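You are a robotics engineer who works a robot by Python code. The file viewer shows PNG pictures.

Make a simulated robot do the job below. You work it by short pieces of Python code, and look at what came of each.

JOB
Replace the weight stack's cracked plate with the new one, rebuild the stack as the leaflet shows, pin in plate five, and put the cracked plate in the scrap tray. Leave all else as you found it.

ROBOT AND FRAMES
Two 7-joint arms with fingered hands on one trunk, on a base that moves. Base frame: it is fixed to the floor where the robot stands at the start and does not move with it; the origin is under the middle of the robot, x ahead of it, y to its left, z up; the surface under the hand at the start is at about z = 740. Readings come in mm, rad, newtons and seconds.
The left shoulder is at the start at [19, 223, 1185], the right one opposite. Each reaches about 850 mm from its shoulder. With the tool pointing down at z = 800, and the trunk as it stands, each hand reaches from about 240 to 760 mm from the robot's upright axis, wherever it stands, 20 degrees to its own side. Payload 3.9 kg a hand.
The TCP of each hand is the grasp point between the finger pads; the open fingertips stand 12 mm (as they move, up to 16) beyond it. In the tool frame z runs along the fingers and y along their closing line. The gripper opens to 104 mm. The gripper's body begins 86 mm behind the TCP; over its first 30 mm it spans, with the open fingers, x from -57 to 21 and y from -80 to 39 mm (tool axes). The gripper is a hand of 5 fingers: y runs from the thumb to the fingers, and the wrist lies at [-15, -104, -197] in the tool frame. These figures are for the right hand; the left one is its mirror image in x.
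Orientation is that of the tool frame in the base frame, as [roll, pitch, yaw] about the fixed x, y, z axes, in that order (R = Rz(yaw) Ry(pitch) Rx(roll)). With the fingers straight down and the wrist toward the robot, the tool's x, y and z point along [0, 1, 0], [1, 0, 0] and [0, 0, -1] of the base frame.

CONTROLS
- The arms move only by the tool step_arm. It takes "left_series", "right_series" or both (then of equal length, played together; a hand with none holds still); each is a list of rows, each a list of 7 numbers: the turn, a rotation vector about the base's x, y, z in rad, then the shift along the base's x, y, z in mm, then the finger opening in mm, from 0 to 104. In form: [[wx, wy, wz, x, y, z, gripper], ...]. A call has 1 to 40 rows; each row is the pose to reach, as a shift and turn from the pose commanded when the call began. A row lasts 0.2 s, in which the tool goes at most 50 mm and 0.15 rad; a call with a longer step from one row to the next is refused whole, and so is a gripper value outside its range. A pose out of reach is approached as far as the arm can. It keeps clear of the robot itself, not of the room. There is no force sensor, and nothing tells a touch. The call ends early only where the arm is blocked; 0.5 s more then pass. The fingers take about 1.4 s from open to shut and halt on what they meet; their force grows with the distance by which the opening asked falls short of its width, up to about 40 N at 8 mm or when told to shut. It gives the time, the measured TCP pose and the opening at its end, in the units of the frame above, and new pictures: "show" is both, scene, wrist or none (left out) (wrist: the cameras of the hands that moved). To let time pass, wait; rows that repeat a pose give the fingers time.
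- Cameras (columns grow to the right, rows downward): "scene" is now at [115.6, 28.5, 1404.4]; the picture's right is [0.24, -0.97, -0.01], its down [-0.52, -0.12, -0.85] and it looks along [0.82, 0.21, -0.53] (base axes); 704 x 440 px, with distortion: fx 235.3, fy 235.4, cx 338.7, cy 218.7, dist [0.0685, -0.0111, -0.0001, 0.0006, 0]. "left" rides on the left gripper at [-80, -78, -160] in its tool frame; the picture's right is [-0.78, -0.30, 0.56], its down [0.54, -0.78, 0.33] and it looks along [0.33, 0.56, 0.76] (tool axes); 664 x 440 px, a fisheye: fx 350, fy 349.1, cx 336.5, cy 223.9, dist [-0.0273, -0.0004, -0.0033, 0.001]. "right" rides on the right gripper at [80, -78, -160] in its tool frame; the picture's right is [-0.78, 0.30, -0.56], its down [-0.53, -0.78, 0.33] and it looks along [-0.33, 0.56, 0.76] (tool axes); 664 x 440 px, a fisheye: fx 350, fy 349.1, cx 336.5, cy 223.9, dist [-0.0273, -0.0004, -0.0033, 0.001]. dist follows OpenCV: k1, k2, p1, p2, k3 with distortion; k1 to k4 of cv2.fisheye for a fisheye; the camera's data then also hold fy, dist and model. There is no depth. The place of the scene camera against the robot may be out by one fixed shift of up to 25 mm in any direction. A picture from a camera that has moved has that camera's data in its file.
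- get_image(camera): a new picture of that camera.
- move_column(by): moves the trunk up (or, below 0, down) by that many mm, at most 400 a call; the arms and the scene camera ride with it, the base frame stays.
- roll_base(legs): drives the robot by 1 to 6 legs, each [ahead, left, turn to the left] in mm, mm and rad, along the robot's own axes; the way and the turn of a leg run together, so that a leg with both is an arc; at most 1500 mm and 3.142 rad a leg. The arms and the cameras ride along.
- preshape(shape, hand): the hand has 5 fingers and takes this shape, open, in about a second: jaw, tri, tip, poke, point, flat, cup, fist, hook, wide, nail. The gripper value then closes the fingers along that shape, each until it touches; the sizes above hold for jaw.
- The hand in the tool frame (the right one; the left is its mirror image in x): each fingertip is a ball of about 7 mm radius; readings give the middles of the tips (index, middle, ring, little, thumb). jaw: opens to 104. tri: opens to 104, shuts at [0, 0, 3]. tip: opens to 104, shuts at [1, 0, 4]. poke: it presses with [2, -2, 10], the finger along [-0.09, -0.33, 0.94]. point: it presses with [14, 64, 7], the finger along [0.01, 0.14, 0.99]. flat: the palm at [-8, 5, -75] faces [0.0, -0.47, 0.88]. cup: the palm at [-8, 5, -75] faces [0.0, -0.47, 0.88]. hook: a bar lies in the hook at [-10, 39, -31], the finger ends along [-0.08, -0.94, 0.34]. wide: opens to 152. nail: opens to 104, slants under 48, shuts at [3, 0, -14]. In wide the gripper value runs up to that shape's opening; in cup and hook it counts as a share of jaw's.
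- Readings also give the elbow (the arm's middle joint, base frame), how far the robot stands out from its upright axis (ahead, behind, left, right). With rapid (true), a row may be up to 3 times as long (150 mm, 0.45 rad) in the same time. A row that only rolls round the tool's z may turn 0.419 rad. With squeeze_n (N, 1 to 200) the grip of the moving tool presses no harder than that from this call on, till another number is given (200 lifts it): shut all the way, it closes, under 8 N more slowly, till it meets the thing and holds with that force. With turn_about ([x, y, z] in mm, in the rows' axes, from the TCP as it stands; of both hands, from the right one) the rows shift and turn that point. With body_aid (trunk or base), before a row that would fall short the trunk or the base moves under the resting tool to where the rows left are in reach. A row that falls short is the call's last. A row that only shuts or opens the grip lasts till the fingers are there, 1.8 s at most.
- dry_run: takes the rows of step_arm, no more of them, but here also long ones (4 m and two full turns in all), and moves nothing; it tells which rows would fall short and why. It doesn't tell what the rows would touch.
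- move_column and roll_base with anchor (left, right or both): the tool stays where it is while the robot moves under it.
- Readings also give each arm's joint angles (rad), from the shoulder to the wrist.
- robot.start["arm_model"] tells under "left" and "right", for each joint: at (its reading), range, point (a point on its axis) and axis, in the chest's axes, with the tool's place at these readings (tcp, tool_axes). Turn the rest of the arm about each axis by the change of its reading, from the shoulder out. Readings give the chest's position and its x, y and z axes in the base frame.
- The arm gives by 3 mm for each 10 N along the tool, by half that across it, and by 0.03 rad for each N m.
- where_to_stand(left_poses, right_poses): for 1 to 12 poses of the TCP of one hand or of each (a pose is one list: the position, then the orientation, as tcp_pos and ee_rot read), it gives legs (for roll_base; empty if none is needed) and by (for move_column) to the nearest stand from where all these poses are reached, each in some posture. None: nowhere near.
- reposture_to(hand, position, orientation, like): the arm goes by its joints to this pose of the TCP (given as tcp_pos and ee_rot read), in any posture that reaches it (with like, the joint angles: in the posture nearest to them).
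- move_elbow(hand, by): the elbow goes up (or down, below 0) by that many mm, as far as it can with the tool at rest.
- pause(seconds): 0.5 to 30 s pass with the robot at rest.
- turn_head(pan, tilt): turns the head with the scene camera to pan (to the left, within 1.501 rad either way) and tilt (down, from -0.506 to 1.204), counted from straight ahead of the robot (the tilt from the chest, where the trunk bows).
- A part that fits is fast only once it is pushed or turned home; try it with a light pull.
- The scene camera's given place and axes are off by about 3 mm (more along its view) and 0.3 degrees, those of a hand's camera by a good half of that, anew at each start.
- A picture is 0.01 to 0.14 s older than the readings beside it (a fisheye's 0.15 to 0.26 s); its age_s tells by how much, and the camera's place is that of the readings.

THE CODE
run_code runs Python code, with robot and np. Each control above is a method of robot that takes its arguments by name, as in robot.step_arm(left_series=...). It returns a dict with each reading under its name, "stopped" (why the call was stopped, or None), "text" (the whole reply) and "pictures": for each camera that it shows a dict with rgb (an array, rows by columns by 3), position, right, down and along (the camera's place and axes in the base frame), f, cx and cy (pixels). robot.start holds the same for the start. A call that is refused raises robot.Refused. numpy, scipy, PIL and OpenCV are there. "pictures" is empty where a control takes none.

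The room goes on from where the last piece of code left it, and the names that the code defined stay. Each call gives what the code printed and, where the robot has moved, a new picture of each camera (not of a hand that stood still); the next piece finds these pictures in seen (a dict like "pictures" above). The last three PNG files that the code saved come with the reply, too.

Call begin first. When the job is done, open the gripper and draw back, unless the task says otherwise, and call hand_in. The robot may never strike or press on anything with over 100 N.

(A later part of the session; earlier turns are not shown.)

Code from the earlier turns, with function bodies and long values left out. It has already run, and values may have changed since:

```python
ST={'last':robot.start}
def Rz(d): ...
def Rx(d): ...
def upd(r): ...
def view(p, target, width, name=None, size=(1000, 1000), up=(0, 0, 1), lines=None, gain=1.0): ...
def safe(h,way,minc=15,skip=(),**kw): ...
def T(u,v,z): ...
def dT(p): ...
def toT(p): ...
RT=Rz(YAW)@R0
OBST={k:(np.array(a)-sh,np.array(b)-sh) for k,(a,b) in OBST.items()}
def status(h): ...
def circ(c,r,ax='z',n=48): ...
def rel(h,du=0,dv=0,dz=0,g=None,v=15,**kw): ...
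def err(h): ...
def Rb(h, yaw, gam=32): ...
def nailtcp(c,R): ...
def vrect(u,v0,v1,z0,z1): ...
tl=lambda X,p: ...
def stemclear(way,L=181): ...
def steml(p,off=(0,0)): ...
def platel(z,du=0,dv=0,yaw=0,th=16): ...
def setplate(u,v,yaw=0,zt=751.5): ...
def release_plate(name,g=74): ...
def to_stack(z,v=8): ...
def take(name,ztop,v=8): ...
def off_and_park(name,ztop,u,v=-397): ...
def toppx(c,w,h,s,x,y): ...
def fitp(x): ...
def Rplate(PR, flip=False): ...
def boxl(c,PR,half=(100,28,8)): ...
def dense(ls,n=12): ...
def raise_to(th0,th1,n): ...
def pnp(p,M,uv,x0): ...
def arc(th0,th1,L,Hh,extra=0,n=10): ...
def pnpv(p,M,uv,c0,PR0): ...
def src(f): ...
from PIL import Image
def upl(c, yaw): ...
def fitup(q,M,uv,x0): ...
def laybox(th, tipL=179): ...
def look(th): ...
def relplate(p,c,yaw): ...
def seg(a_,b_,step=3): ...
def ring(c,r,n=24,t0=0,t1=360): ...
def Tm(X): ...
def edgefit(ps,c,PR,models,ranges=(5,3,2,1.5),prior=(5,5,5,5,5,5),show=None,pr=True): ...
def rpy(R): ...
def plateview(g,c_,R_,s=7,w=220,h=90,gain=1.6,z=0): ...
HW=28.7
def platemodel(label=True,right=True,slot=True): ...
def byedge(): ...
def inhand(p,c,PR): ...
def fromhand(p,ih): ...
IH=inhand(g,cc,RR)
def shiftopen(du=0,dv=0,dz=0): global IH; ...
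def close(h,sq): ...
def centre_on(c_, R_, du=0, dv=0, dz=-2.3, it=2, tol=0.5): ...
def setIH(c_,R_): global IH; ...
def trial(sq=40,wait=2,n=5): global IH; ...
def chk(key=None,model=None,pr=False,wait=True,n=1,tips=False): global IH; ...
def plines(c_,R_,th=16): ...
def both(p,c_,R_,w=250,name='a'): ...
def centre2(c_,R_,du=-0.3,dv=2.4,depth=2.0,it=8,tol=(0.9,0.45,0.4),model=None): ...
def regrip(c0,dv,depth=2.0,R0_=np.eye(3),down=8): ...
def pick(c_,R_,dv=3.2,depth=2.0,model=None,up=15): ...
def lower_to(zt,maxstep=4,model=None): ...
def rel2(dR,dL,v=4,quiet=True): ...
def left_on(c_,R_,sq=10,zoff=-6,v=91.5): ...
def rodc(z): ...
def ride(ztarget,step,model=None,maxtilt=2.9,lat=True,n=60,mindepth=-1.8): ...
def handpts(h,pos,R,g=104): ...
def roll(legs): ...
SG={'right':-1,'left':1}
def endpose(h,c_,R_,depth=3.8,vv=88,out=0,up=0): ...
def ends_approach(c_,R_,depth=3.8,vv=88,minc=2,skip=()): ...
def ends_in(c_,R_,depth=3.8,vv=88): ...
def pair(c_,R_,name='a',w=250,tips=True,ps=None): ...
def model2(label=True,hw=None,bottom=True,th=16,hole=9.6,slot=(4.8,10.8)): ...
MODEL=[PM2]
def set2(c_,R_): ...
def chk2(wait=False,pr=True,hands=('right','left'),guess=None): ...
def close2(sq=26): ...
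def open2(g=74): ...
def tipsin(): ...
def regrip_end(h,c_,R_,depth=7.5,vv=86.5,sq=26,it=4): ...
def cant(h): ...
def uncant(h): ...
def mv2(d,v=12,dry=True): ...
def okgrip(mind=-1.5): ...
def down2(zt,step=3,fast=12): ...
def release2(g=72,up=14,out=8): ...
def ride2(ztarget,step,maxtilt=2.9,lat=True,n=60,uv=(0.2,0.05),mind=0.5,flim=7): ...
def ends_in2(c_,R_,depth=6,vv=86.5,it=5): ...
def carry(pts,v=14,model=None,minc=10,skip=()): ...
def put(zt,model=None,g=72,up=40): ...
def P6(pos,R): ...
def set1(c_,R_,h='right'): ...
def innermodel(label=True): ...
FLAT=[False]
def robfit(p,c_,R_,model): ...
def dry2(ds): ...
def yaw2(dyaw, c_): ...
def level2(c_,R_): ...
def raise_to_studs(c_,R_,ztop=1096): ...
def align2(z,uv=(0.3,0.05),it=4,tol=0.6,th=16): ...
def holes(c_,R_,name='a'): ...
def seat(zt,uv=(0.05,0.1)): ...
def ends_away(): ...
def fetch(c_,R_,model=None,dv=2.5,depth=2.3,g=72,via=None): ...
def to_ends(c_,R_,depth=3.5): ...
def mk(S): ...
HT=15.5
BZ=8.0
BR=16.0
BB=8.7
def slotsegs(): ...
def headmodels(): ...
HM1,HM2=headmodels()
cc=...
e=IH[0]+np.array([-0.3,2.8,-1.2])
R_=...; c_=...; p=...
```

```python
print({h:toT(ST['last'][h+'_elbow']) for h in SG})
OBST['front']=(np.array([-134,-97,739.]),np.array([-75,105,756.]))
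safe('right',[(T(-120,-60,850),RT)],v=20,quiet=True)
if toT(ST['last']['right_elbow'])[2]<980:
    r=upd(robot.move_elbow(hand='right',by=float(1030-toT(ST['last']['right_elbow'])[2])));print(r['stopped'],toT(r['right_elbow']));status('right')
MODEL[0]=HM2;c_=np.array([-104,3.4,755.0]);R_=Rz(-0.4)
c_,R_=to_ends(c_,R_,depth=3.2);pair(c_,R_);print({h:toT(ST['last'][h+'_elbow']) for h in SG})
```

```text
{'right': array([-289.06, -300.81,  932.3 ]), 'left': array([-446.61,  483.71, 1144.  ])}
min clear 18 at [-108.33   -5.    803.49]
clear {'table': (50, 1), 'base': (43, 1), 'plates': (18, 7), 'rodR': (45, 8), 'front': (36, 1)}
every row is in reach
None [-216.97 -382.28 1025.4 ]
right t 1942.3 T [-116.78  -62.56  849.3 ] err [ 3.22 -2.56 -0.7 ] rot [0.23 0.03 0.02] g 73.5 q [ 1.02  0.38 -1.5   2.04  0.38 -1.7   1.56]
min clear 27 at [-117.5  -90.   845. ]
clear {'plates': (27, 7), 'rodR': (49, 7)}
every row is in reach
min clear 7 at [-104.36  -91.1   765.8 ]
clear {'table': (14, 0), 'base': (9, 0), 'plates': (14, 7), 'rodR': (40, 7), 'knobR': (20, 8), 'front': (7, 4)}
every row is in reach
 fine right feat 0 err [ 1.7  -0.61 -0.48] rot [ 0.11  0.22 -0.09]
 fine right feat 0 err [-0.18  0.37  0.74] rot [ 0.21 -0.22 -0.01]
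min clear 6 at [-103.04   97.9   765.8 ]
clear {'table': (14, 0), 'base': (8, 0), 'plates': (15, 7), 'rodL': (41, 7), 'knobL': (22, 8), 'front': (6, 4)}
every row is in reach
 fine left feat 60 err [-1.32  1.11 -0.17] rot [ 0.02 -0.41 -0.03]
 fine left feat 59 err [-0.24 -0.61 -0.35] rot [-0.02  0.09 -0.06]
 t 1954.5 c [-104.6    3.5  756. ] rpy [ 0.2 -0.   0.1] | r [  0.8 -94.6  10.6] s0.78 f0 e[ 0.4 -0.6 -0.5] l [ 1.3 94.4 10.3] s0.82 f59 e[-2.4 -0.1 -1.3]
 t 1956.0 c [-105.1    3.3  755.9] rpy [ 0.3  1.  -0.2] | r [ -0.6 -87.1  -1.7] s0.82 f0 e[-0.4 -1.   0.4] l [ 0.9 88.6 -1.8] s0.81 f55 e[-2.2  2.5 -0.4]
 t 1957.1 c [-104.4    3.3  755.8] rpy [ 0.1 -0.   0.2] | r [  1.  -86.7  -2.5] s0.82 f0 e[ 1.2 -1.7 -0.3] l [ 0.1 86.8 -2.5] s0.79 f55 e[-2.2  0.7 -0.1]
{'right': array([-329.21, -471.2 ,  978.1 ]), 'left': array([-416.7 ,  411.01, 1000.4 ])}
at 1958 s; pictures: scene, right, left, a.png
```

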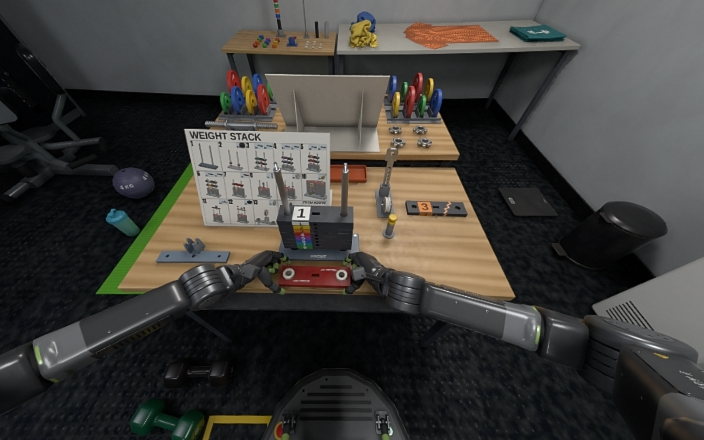

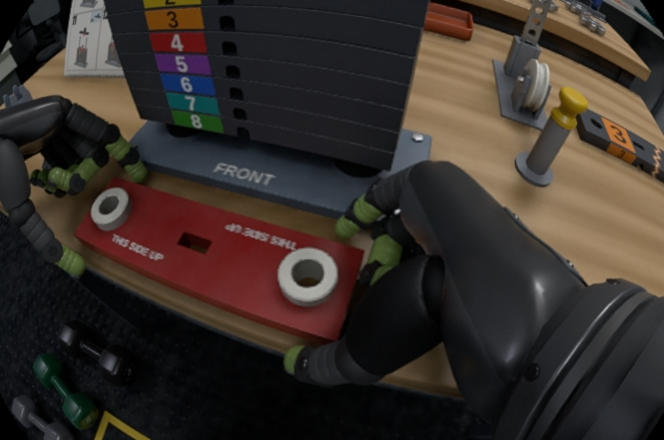

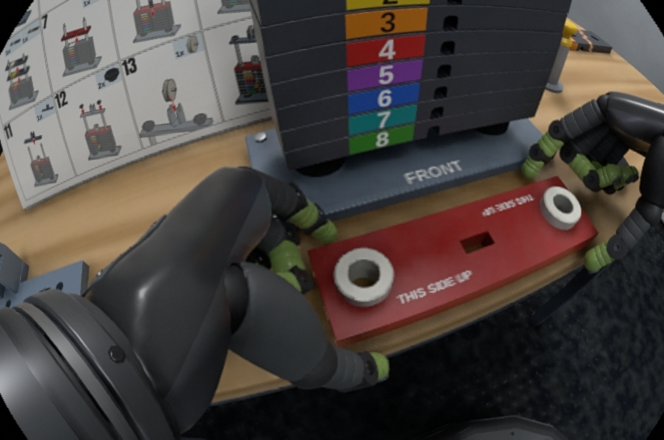

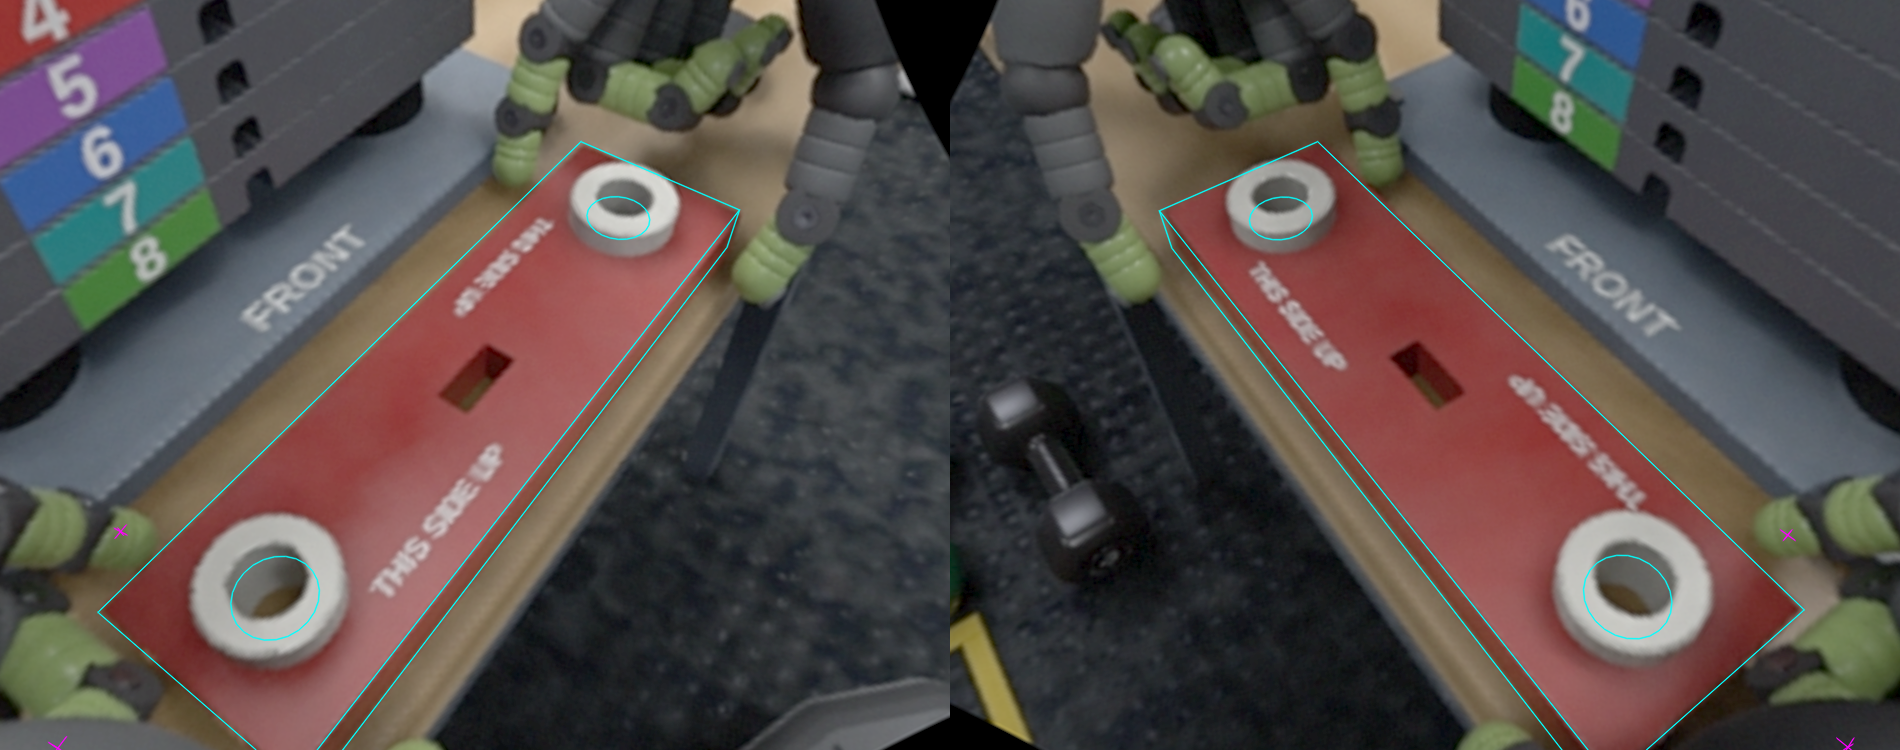

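```python
rel2([0,0,-1.2],[0.5,0,-1.2],v=2);set2(c_,R_);c_,R_=chk2()
c_,R_=raise_to_studs(c_,R_)
c_,R_=align2(1085,it=2,tol=1.0)
for h in SG: ST['e0'+h]=err(h)
c_,R_,ok=ride2(1068,6,uv=(0.3,0.05),flim=4);print(ok)
if ok: c_,R_=align2(1066.5,it=3,tol=0.5)
tipsin()
def holesH(c_,R_,name='a'):
    ims=[view(ST['ps'][h],T(*(c_+R_@[0,SG[h]*75,2])),60,gain=1.3,size=(700,700),lines=[circ(c_+R_@[0,SG[h]*75,BZ],BB),circ(c_+R_@[0,SG[h]*75,BZ],BR),circ((0.3,SG[h]*75,1064),4)])['out'] for h in ('left','right')]
    Image.fromarray(np.hstack(ims)).save(name+'.png')
holesH(c_,R_)
```

```text
t 1958.9 c [-105.1    3.3  755.9] rpy [ 0.3  0.8 -0.2] | r [  1.2 -86.9  -3.7] s0.81 f0 e[ 1.9 -0.7  0.1] l [ 1.6 86.6 -3.4] s0.81 f55 e[-2.1  0.8  1.1]
every row is in reach
 closed right 46.3 defl [-0.26  0.36  0.5 ] [[-0.5, 32.3, 4.0], [0.2, -35.2, 3.3]]
 closed left 46.2 defl [-0.26 -0.25  0.3 ] [[-0.6, 33.0, 3.4], [0.4, -33.0, 2.4]]
 t 1961.8 c [-104.7    3.   755.5] rpy [-0.1 -0.  -0.1] | r [  0.9 -86.7  -3.4] s0.80 f0 e[ 1.6 -0.4  0.6] l [ 1.7 86.2 -3.7] s0.79 f55 e[-2.4  0.5  1.4]
right 46.3 tool [[-0.5, 32.3, 4.0], [0.2, -35.2, 3.3]] plate [[33.3, -84.9, -6.7], [-34.2, -84.7, -6.3]]
left 46.2 tool [[-0.6, 33.0, 3.4], [0.4, -33.0, 2.4]] plate [[34.8, 83.7, -5.9], [-31.2, 85.4, -6.3]]
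 t 1963.3 c [-104.6    4.4  762.2] rpy [ 0.5  0.3 -0.1] | r [  0.9 -86.2  -2.5] s0.84 f0 e[ 1.9  0.5 -3. ] l [ 1.6 86.  -2.9] s0.80 f58 e[-2.1  2.1 -2.3]
 t 1964.7 c [-104.6    3.9  773.7] rpy [ 1.  -0.2  0.2] | r [  0.9 -86.1  -2.4] s0.85 f0 e[ 2.5  1.3 -1.1] l [ 1.5 85.9 -2.8] s0.79 f62 e[-1.4  2.2  0.4]
right 45.4 tool [[-0.4, 31.8, 3.5], [-1.4, -35.1, 3.0]] plate [[32.7, -84.6, -5.6], [-34.2, -85.5, -5.6]]
left 46.1 tool [[0.8, 33.1, 4.1], [0.5, -33.6, 2.8]] plate [[34.6, 84.0, -6.8], [-32.1, 85.0, -5.3]]
 t 1965.2 c [-104.2    4.   773.9] rpy [-0.1 -0.  -0.4] | r [  1.  -86.2  -2.6] s0.83 f14 e[1.6 0.1 0.1] l [ 1.6 86.  -3. ] s0.80 f63 e[-2.2  0.6  1.2]
 t 1969.1 c [-104.5    4.2  948.5] rpy [-1.1 -0.6 -0.5] | r [  0.9 -86.6  -2.6] s0.75 f99 e[ 0.8  0.6 -0.8] l [ 1.5 86.2 -2.4] s0.78 f108 e[-2.1  1.4  0.4]
 t 1969.6 c [-104.6    4.2  949. ] rpy [-1.  -0.8 -0.5] | r [  0.9 -86.6  -2.6] s0.77 f100 e[ 1.3 -0.2  0.5] l [ 1.5 86.2 -2.4] s0.77 f106 e[-2.4  0.7 -1.2]
 t 1973.1 c [ -73.5    2.6 1099.1] rpy [-0.8 -1.   0. ] | r [  0.7 -90.   -4.7] s0.81 f96 e[ 1.9 -1.3 -0.5] l [ 2.1 84.8 -2.3] s0.75 f54 e[-1.9  2.8  0.2]
 t 1975.7 c [   0.3    0.7 1096.2] rpy [-1.   0.3  0.1] | r [  0.9 -91.   -5.3] s0.79 f51 e[ 3.4 -1.7 -1.1] l [ 1.8 85.  -1.8] s0.76 f34 e[-0.4  3.3 -1.5]
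right 47.6 tool [[8.1, 30.6, 5.3], [5.4, -35.0, 3.4]] plate [[31.6, -81.6, -5.0], [-34.0, -84.3, -5.2]]
left 45.2 tool [[0.4, 33.1, 4.1], [1.4, -33.2, 3.1]] plate [[34.9, 82.9, -5.5], [-31.4, 84.7, -5.2]]
 t 1976.2 c [   0.4    2.7 1098.5] rpy [-2.6  0.2 -0.2] | r [  2.2 -93.8  -9.8] s0.61 f0 e[ 1.3 -0.8 -0.6] l [ 1.2 84.6 -0.1] s0.68 f34 e[ 0.1  2.4 -1.3]
 t 1979.1 c [  -0.9   -4.  1083.4] rpy [ 1.7  0.8 -0.2] | r [  1.  -94.7  -0.1] s0.61 f56 e[ 2.  -1.2  0.2] l [ 1.3 84.9 -1.7] s0.65 f36 e[-2.3  0.8 -0.8]
 t 1980.3 c [  -0.2    6.5 1085.7] rpy [ 1.5  0.5 -0.1] | r [  0.9 -93.5   1.1] s0.64 f62 e[1.6 1.4 1.5] l [ 1.2 80.3 -1.7] s0.55 f37 e[-1.2  1.6  0.9]
 t 1980.3 c [  -0.2    7.7 1085.8] rpy [ 0.8  0.6 -0.4] | r [  1.1 -94.8   0.6] s0.64 f62 e[1.6 1.4 1.5] l [ 1.1 79.1 -1.4] s0.56 f37 e[-1.2  1.6  0.9]
STOP check
False
right 43.9 tool [[-1.8, 30.4, 3.9], [1.2, -35.5, 2.8]] plate [[31.5, -94.1, -3.5], [-34.4, -92.4, -1.2]]
left 45.3 tool [[0.2, 33.0, 3.9], [0.6, -33.0, 2.9]] plate [[34.2, 76.9, -4.5], [-31.8, 78.1, -4.4]]
at 1980 s; pictures: scene, right, left, a.png
```

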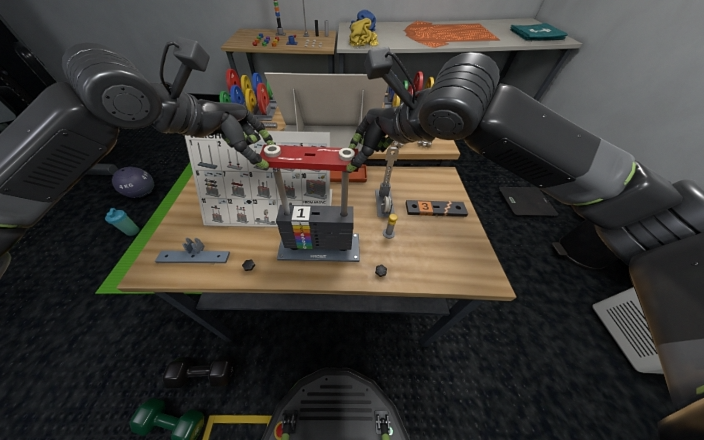

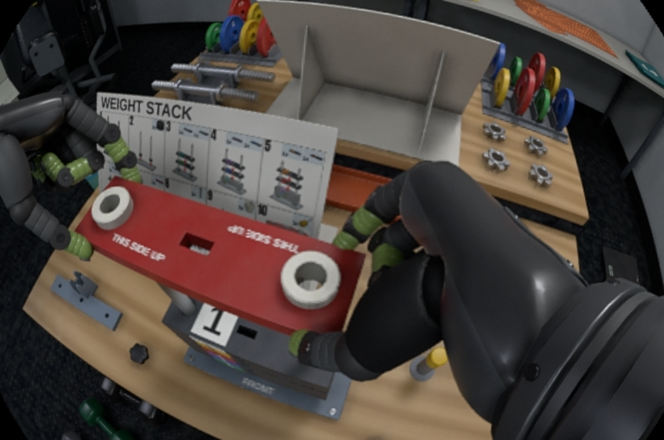

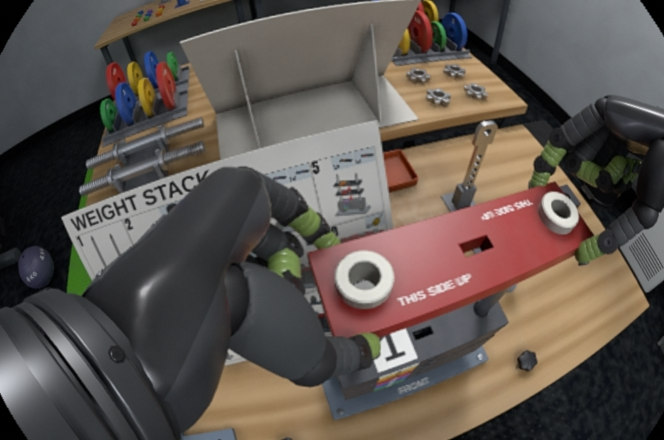

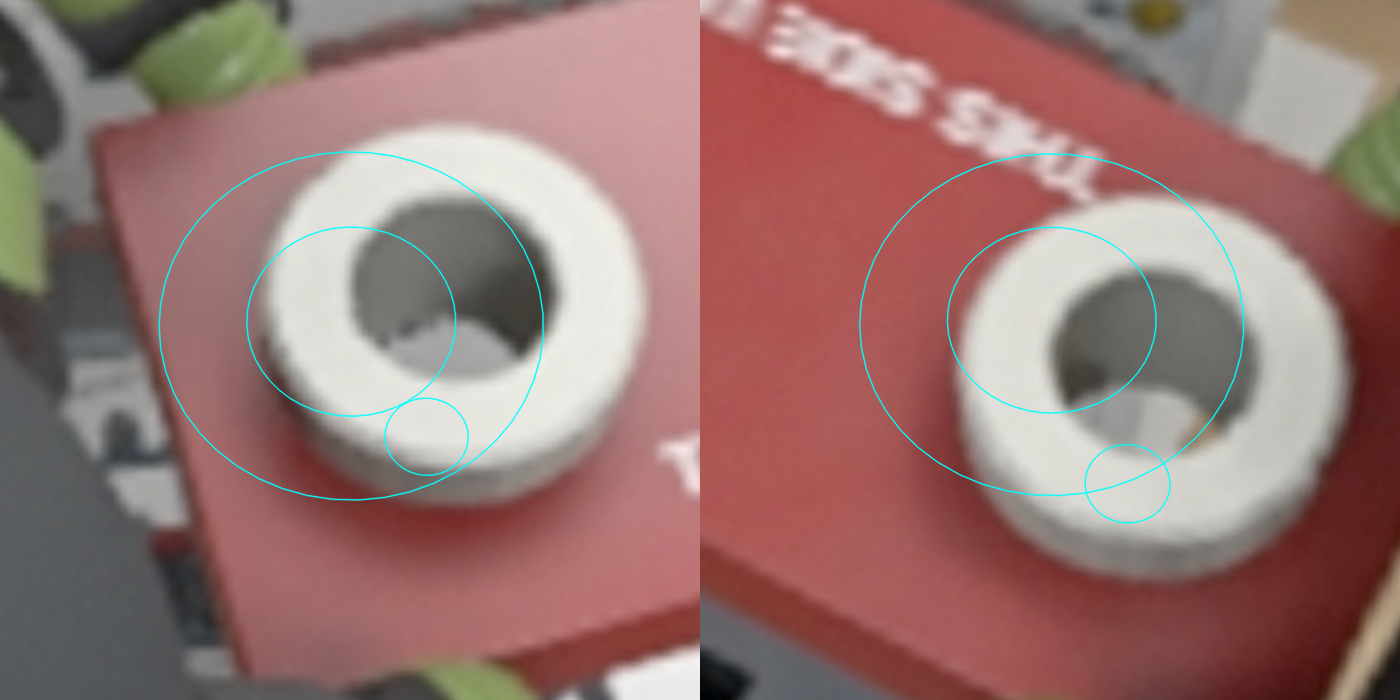

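```python
def headmodel2():
    return mk([seg((-26,100,0),(26,100,0),2),seg((-26,-100,0),(26,-100,0),2),seg((HW,60,0),(HW,-60,0),5),seg((-HW,74,0),(-HW,-74,0),6),seg((-HW,72,-HT),(-HW,-72,-HT),6)]+[ring((0,s,BZ),BB,28) for s in(75,-75)]+[ring((0,s,BZ),BR,28,-110,110) for s in(75,-75)]+slotsegs())
HM2=headmodel2();MODEL[0]=HM2
def robfit(p,c_,R_,model,wide=False):
    best=None
    if FLAT[0]: R_=Rz(rpy(R_)[2])
    cands=[(0,0,0,0),(0,0,3,0),(0,0,-3,0),(1.3,0,0,0),(-1.3,0,0,0),(0,2.5,0,0),(0,-2.5,0,0),(0,0,6,0),(0,0,-6,0),(2.6,0,0,0),(-2.6,0,0,0),(0,0,9,0),(0,0,-9,0),(0,0,0,3),(0,0,0,-3),(0,5,0,0),(0,-5,0,0)]
    for dy,dr,dv,dz in cands:
        if FLAT[0] and dr: continue
        cc,RR=edgefit(p,c_+R_@np.array([0,dv,dz]),R_@Rz(dy)@Rx(dr),model,pr=False,prior=(5,5,5,0.02,0.02,5) if FLAT[0] else (5,5,5,5,5,5));r=np.concatenate(ST['efobs'][1]);sc=(np.abs(r)<0.5).sum()/len(model[0])
        if best is None or sc>best[0]: best=(sc,cc,RR)
        if sc>0.66 and not wide: break
    return best
g=(np.array([-0.2,-1.5,1085.]),Rx(0.8))
c_,R_=chk2(guess=g);c_,R_=chk2(guess=(c_,R_));tipsin();print({h:(ST['out'][h][1],rpy(ST['out'][h][2])) for h in SG})
holesH(c_,R_);pair(c_,R_,name='b',ps=(ST['ps']['left'],ST['ps']['right']));
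```

```text
t 1980.3 c [  -0.1   -1.4 1085.4] rpy [ 1.4  0.8 -0.2] | r [  1.1 -85.6   0.1] s0.75 f62 e[1.6 1.4 1.5] l [ 0.9 86.8 -1.3] s0.64 f37 e[-1.2  1.6  0.9]
 t 1980.3 c [  -0.    -1.4 1085.4] rpy [ 1.4  0.8 -0.2] | r [  1.  -85.6   0.2] s0.77 f62 e[1.6 1.4 1.5] l [ 0.9 86.8 -1.2] s0.65 f37 e[-1.2  1.6  0.9]
right 43.9 tool [[-1.8, 30.4, 3.9], [1.2, -35.5, 2.8]] plate [[31.5, -85.0, -3.5], [-34.4, -83.1, -2.2]]
left 45.3 tool [[0.2, 33.0, 3.9], [0.6, -33.0, 2.9]] plate [[33.9, 84.7, -4.1], [-32.1, 85.8, -4.3]]
{'right': (array([   0.08,   -1.42, 1085.6 ]), array([ 1.38,  0.94, -0.22])), 'left': (array([  -0.16,   -1.42, 1085.15]), array([ 1.22,  1.08, -0.26]))}
at 1980 s; pictures: a.png, b.png
```

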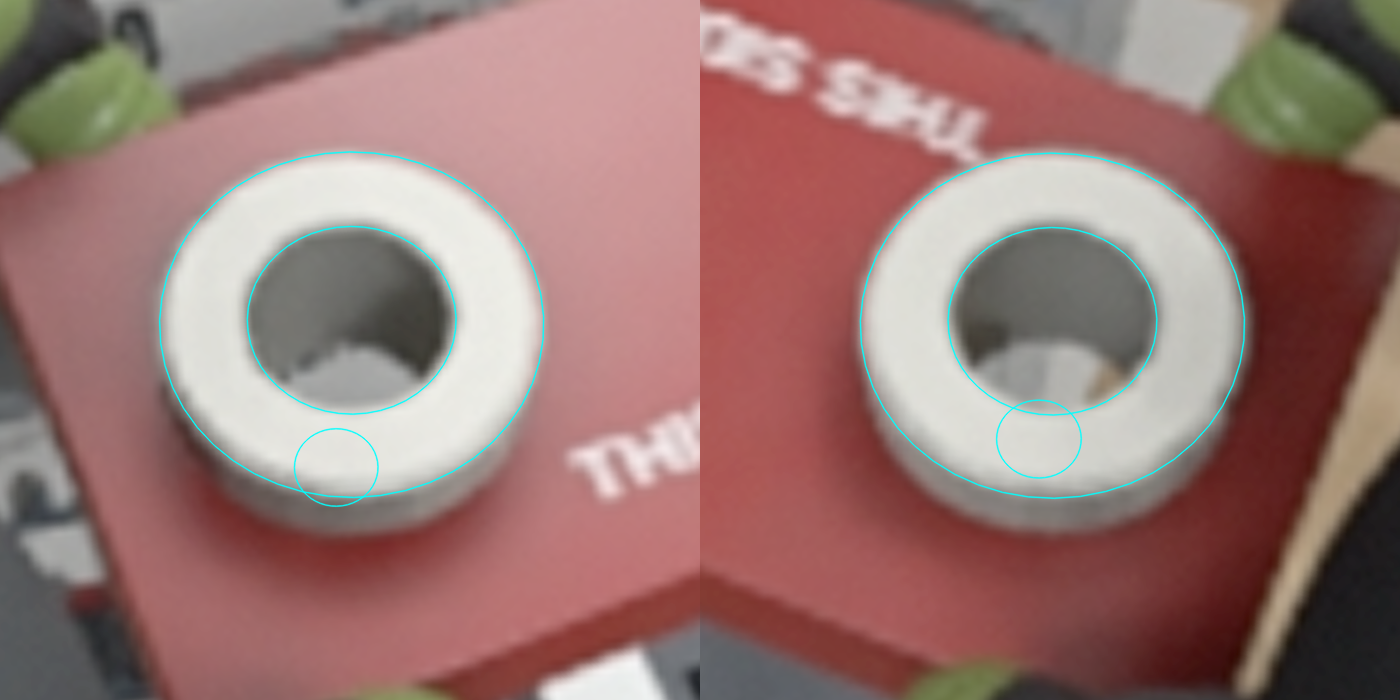

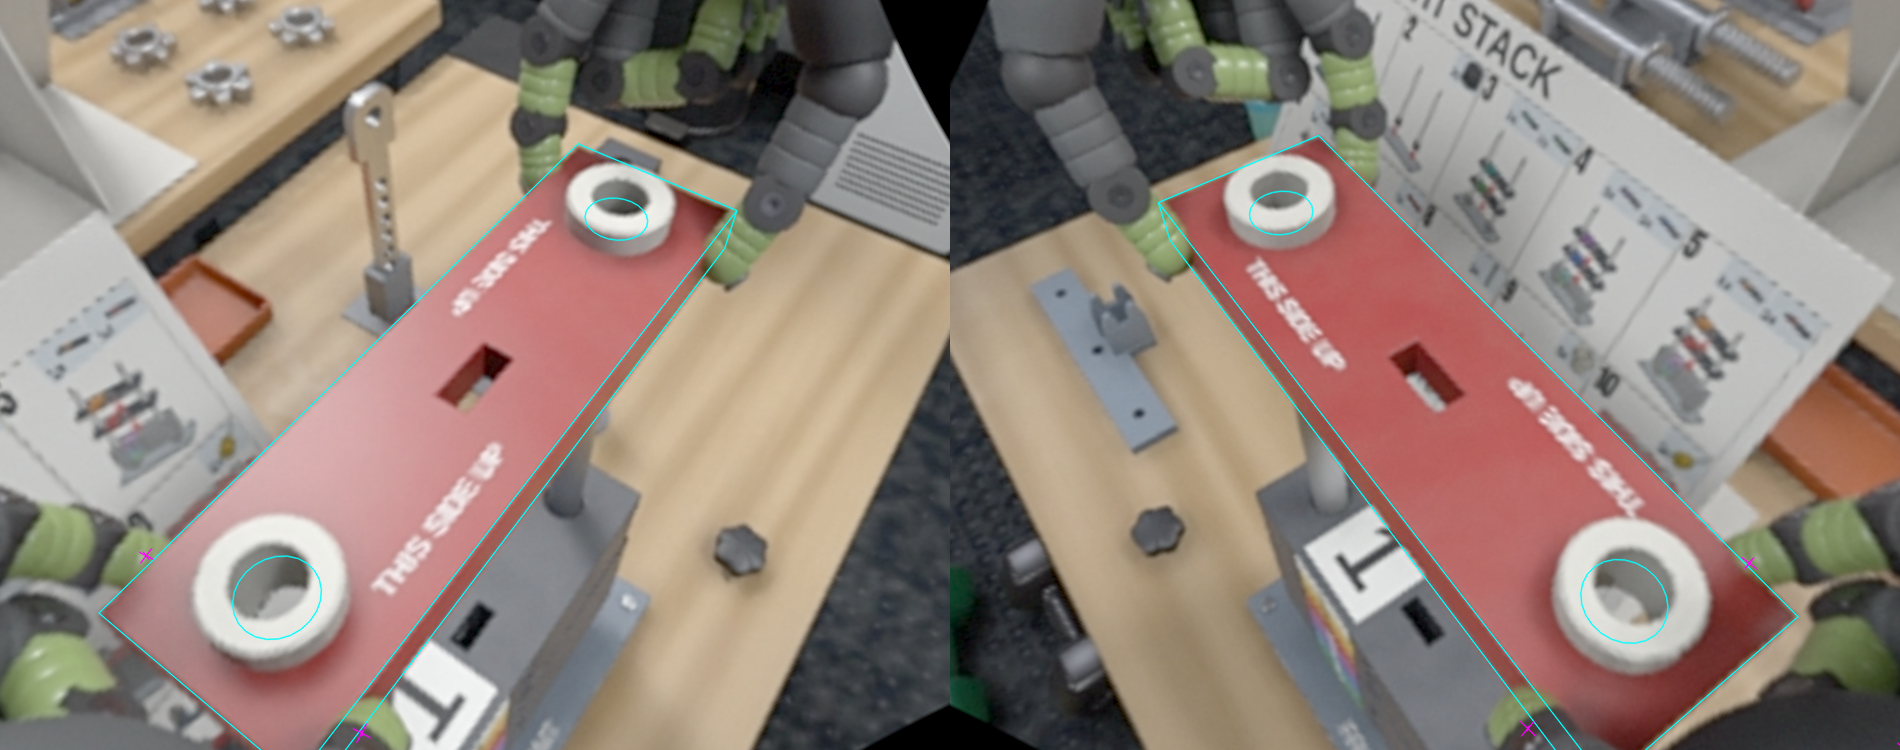

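```python
for h in SG: ST['e0'+h]=err(h)
rel2([0.2,1.3,-8],[0.5,1.3,-11],v=3);c_,R_=chk2()
c_,R_,ok=ride2(1067,5,uv=(0.3,0.05),flim=4,mind=2.0);print(ok);tipsin();holesH(c_,R_)
```

```text
t 1981.6 c [   0.1   -0.9 1075. ] rpy [ 0.4  0.4 -0.3] | r [  1.  -85.    0.4] s0.75 f54 e[-1.2  1.3 -1. ] l [ 1.4 86.3 -1.7] s0.64 f39 e[-1.2  1.1  0.2]
 t 1981.6 c [   0.1   -0.9 1075. ] rpy [ 0.4  0.4 -0.3] | r [  1.  -85.    0.4] s0.75 f54 e[-1.2  1.3 -1. ] l [ 1.5 86.3 -1.7] s0.64 f39 e[-1.2  1.1  0.2]
 t 1982.6 c [   0.6    0.2 1070.2] rpy [ 0.6  0.6 -0.3] | r [  1.1 -85.    0.3] s0.79 f62 e[ 1.2 -0.  -0.2] l [ 1.5 86.4 -1.6] s0.64 f40 e[-1.8  0.6 -1.2]
 t 1983.4 c [   0.8   -0.6 1066.8] rpy [0.2 0.4 0.2] | r [  1.  -84.7   0.7] s0.78 f57 e[ 2.2 -0.7 -0.1] l [ 1.4 86.6 -1.4] s0.65 f42 e[-1.8  1.1  0.2]
True
right 43.2 tool [[-1.8, 30.4, 3.9], [-0.4, -35.3, 3.3]] plate [[31.5, -84.5, -3.4], [-34.2, -82.7, -2.6]]
left 45.2 tool [[0.2, 33.0, 3.9], [0.6, -33.0, 2.9]] plate [[34.4, 84.3, -4.5], [-31.6, 85.9, -4.3]]
at 1983 s; pictures: scene, right, left, a.png
```

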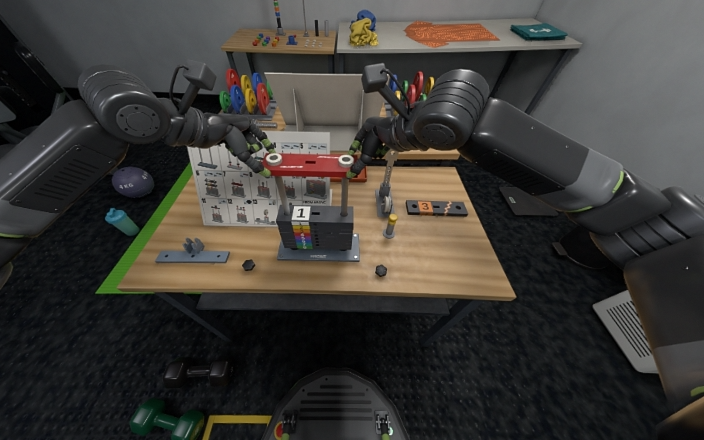

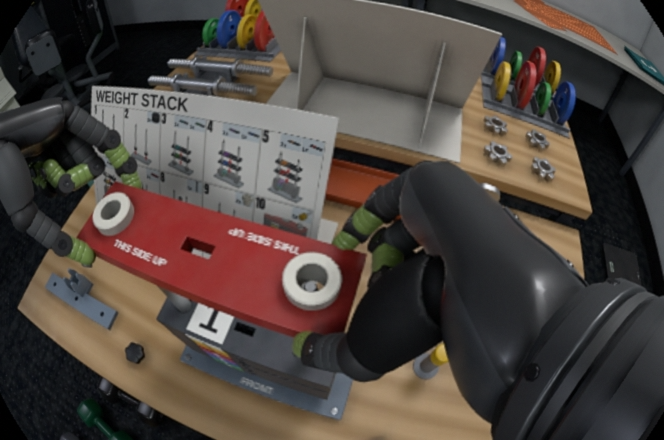

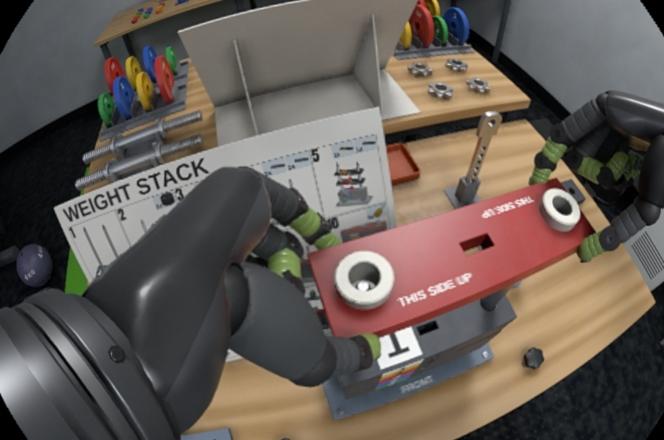

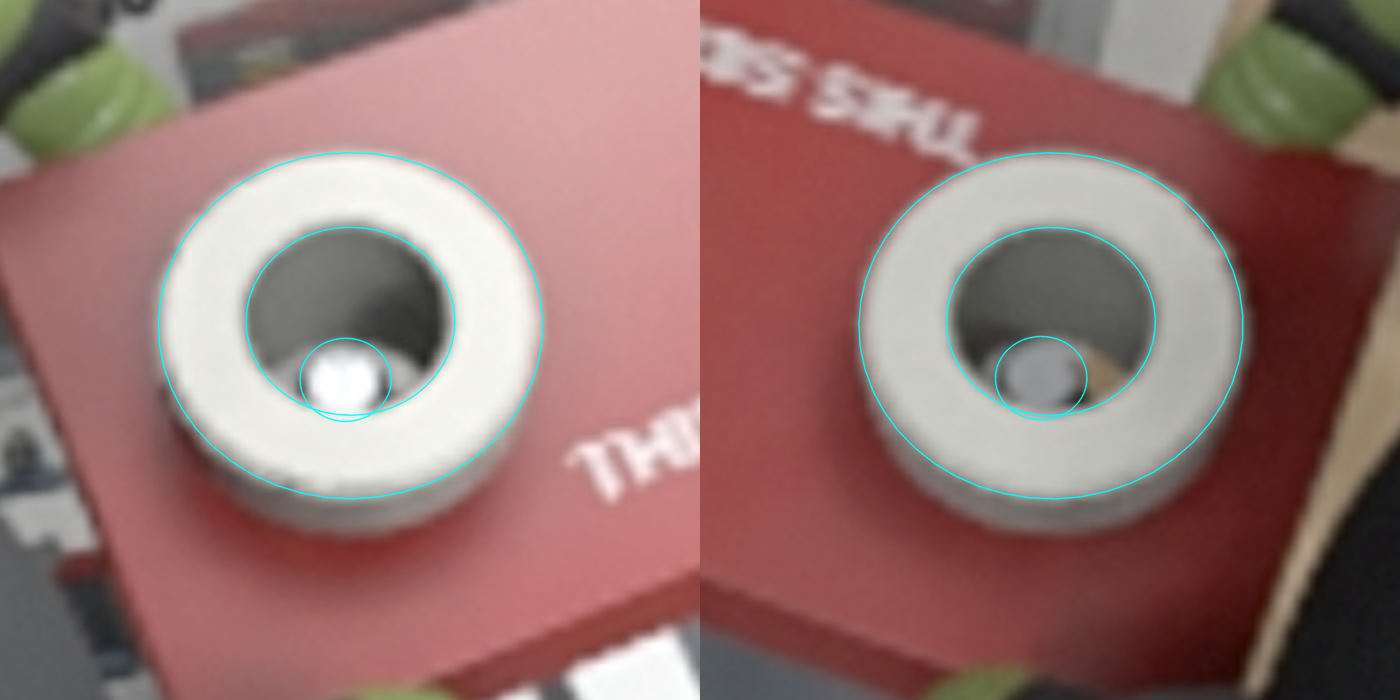

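```python
for h in SG: ST['e0'+h]=err(h)
c_,R_,ok=ride2(1036,3,uv=(0.3,0.05),flim=3.5,maxtilt=2.0,mind=2.2);print(ok);tipsin();holesH(c_,R_)
```

```text
t 1983.4 c [   0.8   -0.5 1066.7] rpy [0.3 0.3 0.3] | r [  1.  -84.7   0.7] s0.77 f57 e[ 2.2 -0.7 -0.1] l [ 1.4 86.6 -1.4] s0.64 f42 e[-1.8  1.1  0.2]
 t 1984.2 c [  -0.5    0.6 1063.8] rpy [0.2 0.6 0.1] | r [  0.9 -84.6   0.7] s0.74 f59 e[1.3 0.1 0.4] l [ 1.6 86.6 -1.6] s0.63 f43 e[-1.8  1.9  0.9]
 t 1985.1 c [  -0.1    0.2 1061.3] rpy [0.2 0.7 0.2] | r [  1.1 -84.6   0.5] s0.74 f55 e[ 1.3  1.1 -0.5] l [ 1.6 86.7 -1.6] s0.63 f45 e[-2.4  0.   2.1]
 t 1986.0 c [   0.2    0.1 1058.2] rpy [0.3 0.5 0.1] | r [  1.3 -84.5   0.6] s0.78 f78 e[ 2.5  0.7 -0.6] l [ 1.7 86.7 -1.7] s0.63 f45 e[-2.6  1.1  1.5]
 t 1986.6 c [   0.3    0.5 1055.4] rpy [0.2 0.4 0.1] | r [  1.3 -84.6   0.7] s0.78 f82 e[ 0.5  1.6 -0.5] l [ 1.7 86.9 -1.4] s0.67 f47 e[-2.1  1.1 -0.2]
 t 1987.4 c [   0.2    0.2 1051.7] rpy [0.1 0.2 0.1] | r [  1.3 -84.7   0.6] s0.74 f71 e[ 1.4  1.  -0.6] l [ 1.6 86.9 -1.3] s0.65 f48 e[-3.6  1.1  0.2]
 t 1988.2 c [   0.3    0.1 1049.6] rpy [-0.1  0.3  0.1] | r [  1.4 -84.6   0.4] s0.78 f66 e[ 1.9  1.5 -0.1] l [ 1.8 86.8 -1.5] s0.66 f50 e[-2.8  1.3 -0.1]
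 t 1989.0 c [   0.    -0.3 1046.6] rpy [-0.1  0.2 -0.1] | r [  1.3 -84.6   0.4] s0.74 f62 e[ 1.   1.9 -0.2] l [ 2.1 86.6 -1.8] s0.61 f50 e[-2.4  1.6  0.7]
 t 1989.8 c [   0.3   -0.2 1042.4] rpy [0.2 0.2 0.1] | r [  1.5 -84.7   0.4] s0.73 f66 e[ 1.5  1.1 -0.4] l [ 2.6 86.7 -1.3] s0.66 f50 e[-2.1  0.7  0.6]
 t 1990.6 c [   0.1   -0.  1040.2] rpy [-0.1 -0.2  0. ] | r [  1.5 -84.8   0.5] s0.77 f60 e[1.2 1.2 0. ] l [ 2.6 86.7 -1.3] s0.67 f50 e[-2.8  1.3  0.5]
 t 1991.3 c [   0.3    0.2 1037.4] rpy [-0.1 -0.   0.1] | r [  1.7 -84.7   0.1] s0.76 f67 e[ 1.9  1.  -0.3] l [ 2.7 86.6 -1.4] s0.65 f52 e[-2.8  0.3  0.4]
True
right 43.5 tool [[-1.8, 30.4, 3.9], [-2.6, -35.0, 3.9]] plate [[32.1, -84.4, -4.3], [-33.3, -84.2, -4.5]]
left 44.3 tool [[0.0, 32.3, 3.9], [0.8, -34.7, 2.7]] plate [[35.0, 84.3, -4.7], [-32.0, 86.0, -4.0]]
at 1991 s; pictures: scene, right, left, a.png
```

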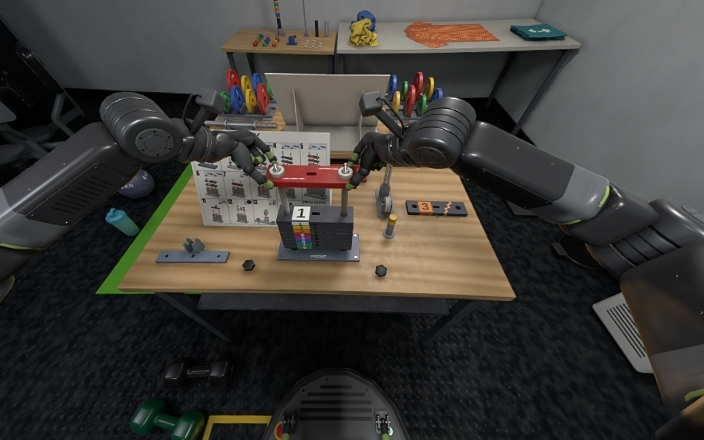

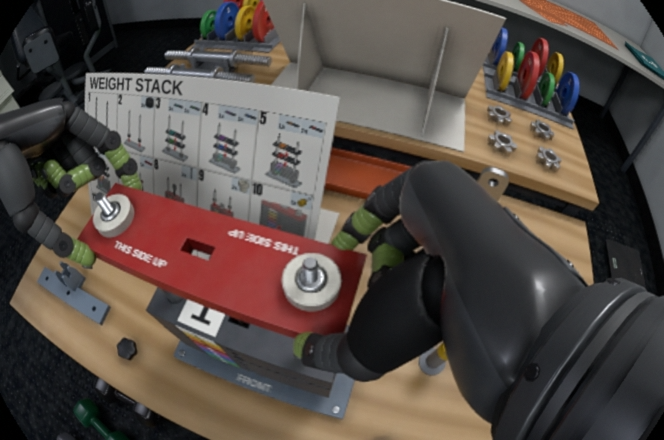

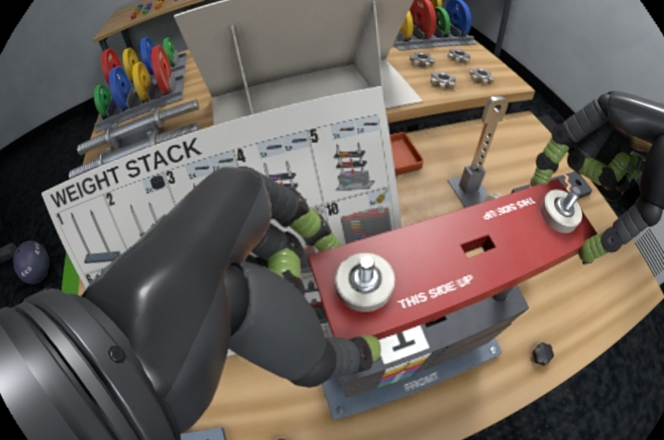

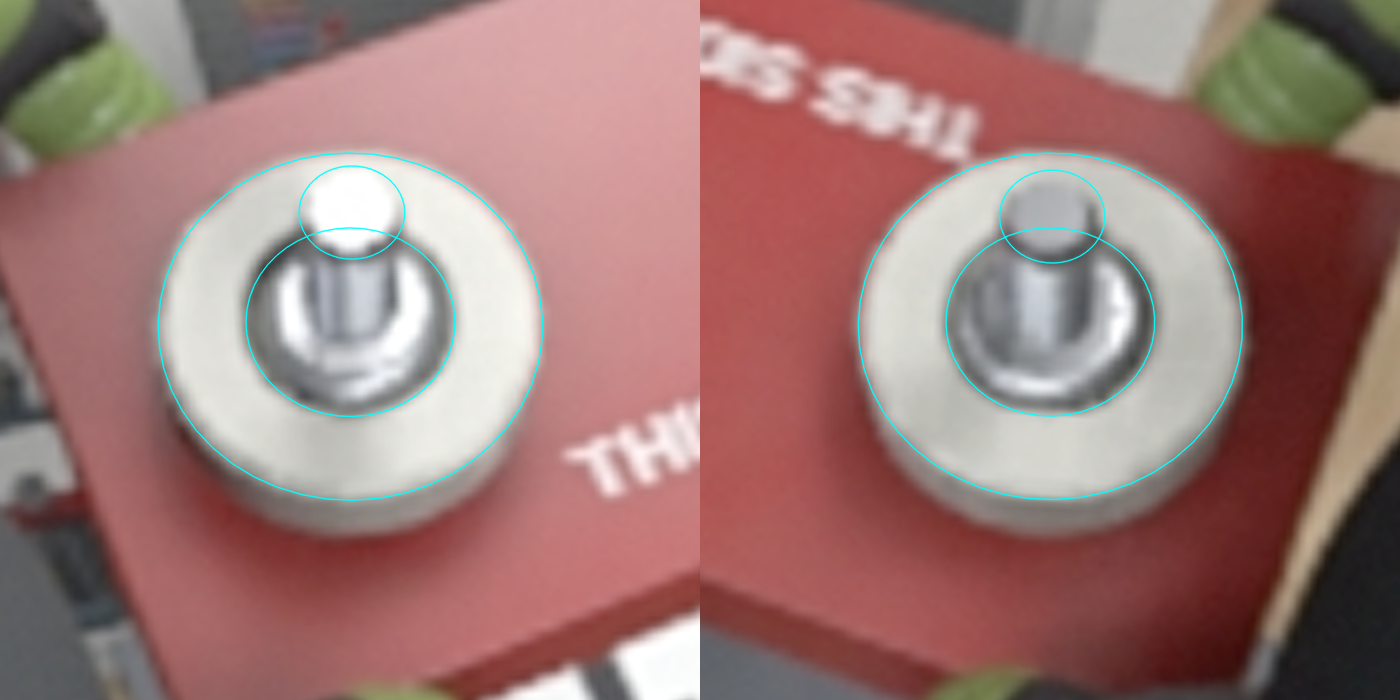

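```python
import inspect
c_,R_,ok=ride2(990,14,flim=5,maxtilt=2.0,mind=2.2);print(ok)
```

```text
t 1991.3 c [   0.3    0.2 1037.4] rpy [-0.1 -0.   0.1] | r [  1.7 -84.7   0.1] s0.75 f67 e[ 1.9  1.  -0.3] l [ 2.6 86.6 -1.3] s0.66 f52 e[-2.8  0.3  0.4]
 t 1992.4 c [  -0.     0.  1021.8] rpy [ 0.3 -0.3 -0. ] | r [  1.6 -84.5   0.3] s0.69 f52 e[ 0.   1.4 -0.7] l [ 2.6 86.4 -0.7] s0.64 f58 e[-2.9  1.4  1.3]
 t 1993.4 c [   0.1    0.2 1008.7] rpy [-0.1 -0.4  0.1] | r [  1.7 -84.5   0.5] s0.67 f62 e[1.1 1.4 1.4] l [ 2.5 86.6 -0.4] s0.63 f63 e[-3.   1.2 -0.9]
 t 1994.4 c [  0.1   0.2 995.5] rpy [ 0.3 -0.3  0.2] | r [  1.6 -84.7   0.6] s0.68 f61 e[ 1.1  0.2 -0.2] l [ 2.2 87.   0.1] s0.57 f67 e[-2.7  1.4 -0.9]
 t 1995.2 c [  0.    0.1 989.1] rpy [-0.2  0.   0.1] | r [  1.7 -84.6   0.7] s0.66 f73 e[1.  1.9 1.3] l [ 3.  86.4 -2.1] s0.54 f71 e[-3.6  1.3  0.7]
True
at 1995 s; pictures: scene, right, left
```

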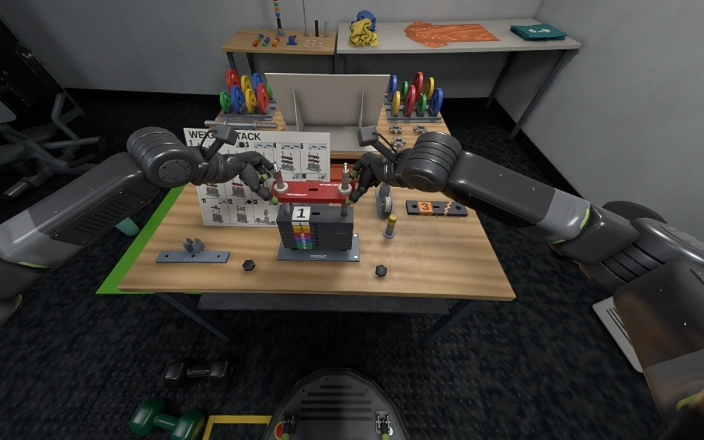

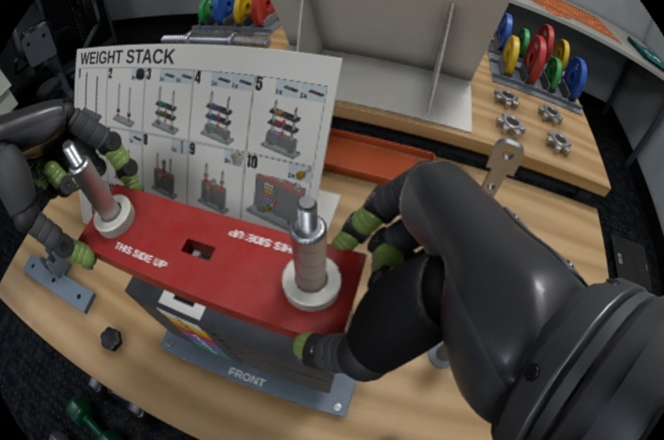

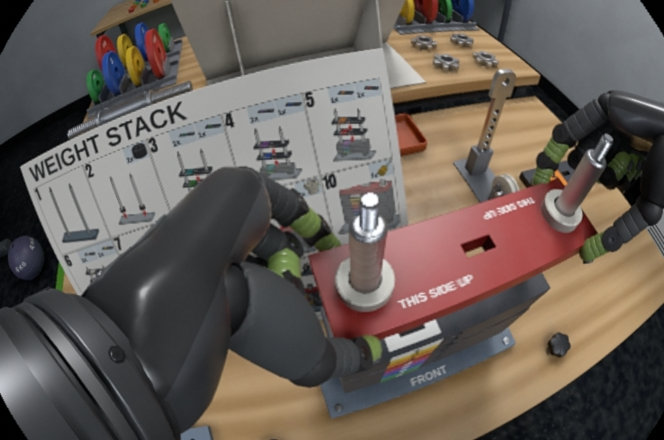

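```python
c_,R_,ok=ride2(928,16,flim=5,maxtilt=2.0,mind=2.4);print(ok)
```

```text
t 1995.2 c [  0.    0.1 989.1] rpy [-0.2  0.   0.1] | r [  1.7 -84.6   0.6] s0.64 f73 e[1.  1.9 1.3] l [ 3.  86.4 -2. ] s0.54 f71 e[-3.6  1.3  0.7]
 t 1996.2 c [ -0.6  -0.4 972.9] rpy [ 0.1 -0.   0. ] | r [  1.7 -84.7   0.2] s0.63 f59 e[ 0.5  1.6 -0.5] l [ 2.8 86.6 -1.5] s0.55 f78 e[-3.4  0.7 -0.4]
 t 1997.5 c [  0.1   0.3 956.7] rpy [0.3 0.2 0.1] | r [  1.7 -84.7   0.4] s0.62 f67 e[ 0.4  1.3 -0.6] l [ 2.7 87.  -0.7] s0.63 f84 e[-3.6  1.4  0.1]
 t 1998.5 c [  0.2   0.2 942. ] rpy [0.2 0.4 0.1] | r [  1.9 -84.6   0.3] s0.65 f64 e[ 1.3  0.6 -0.1] l [ 3.6 86.5 -2. ] s0.56 f86 e[-4.1  1.   0.5]
 t 1999.6 c [  0.2   0.2 926.9] rpy [-0.1  0.5  0. ] | r [  2.  -84.3   0.4] s0.63 f67 e[-0.2  0.9  2.1] l [ 3.3 86.4 -1.5] s0.61 f89 e[-2.4  0.4 -0.5]
True
at 2000 s; pictures: scene, right, left
```

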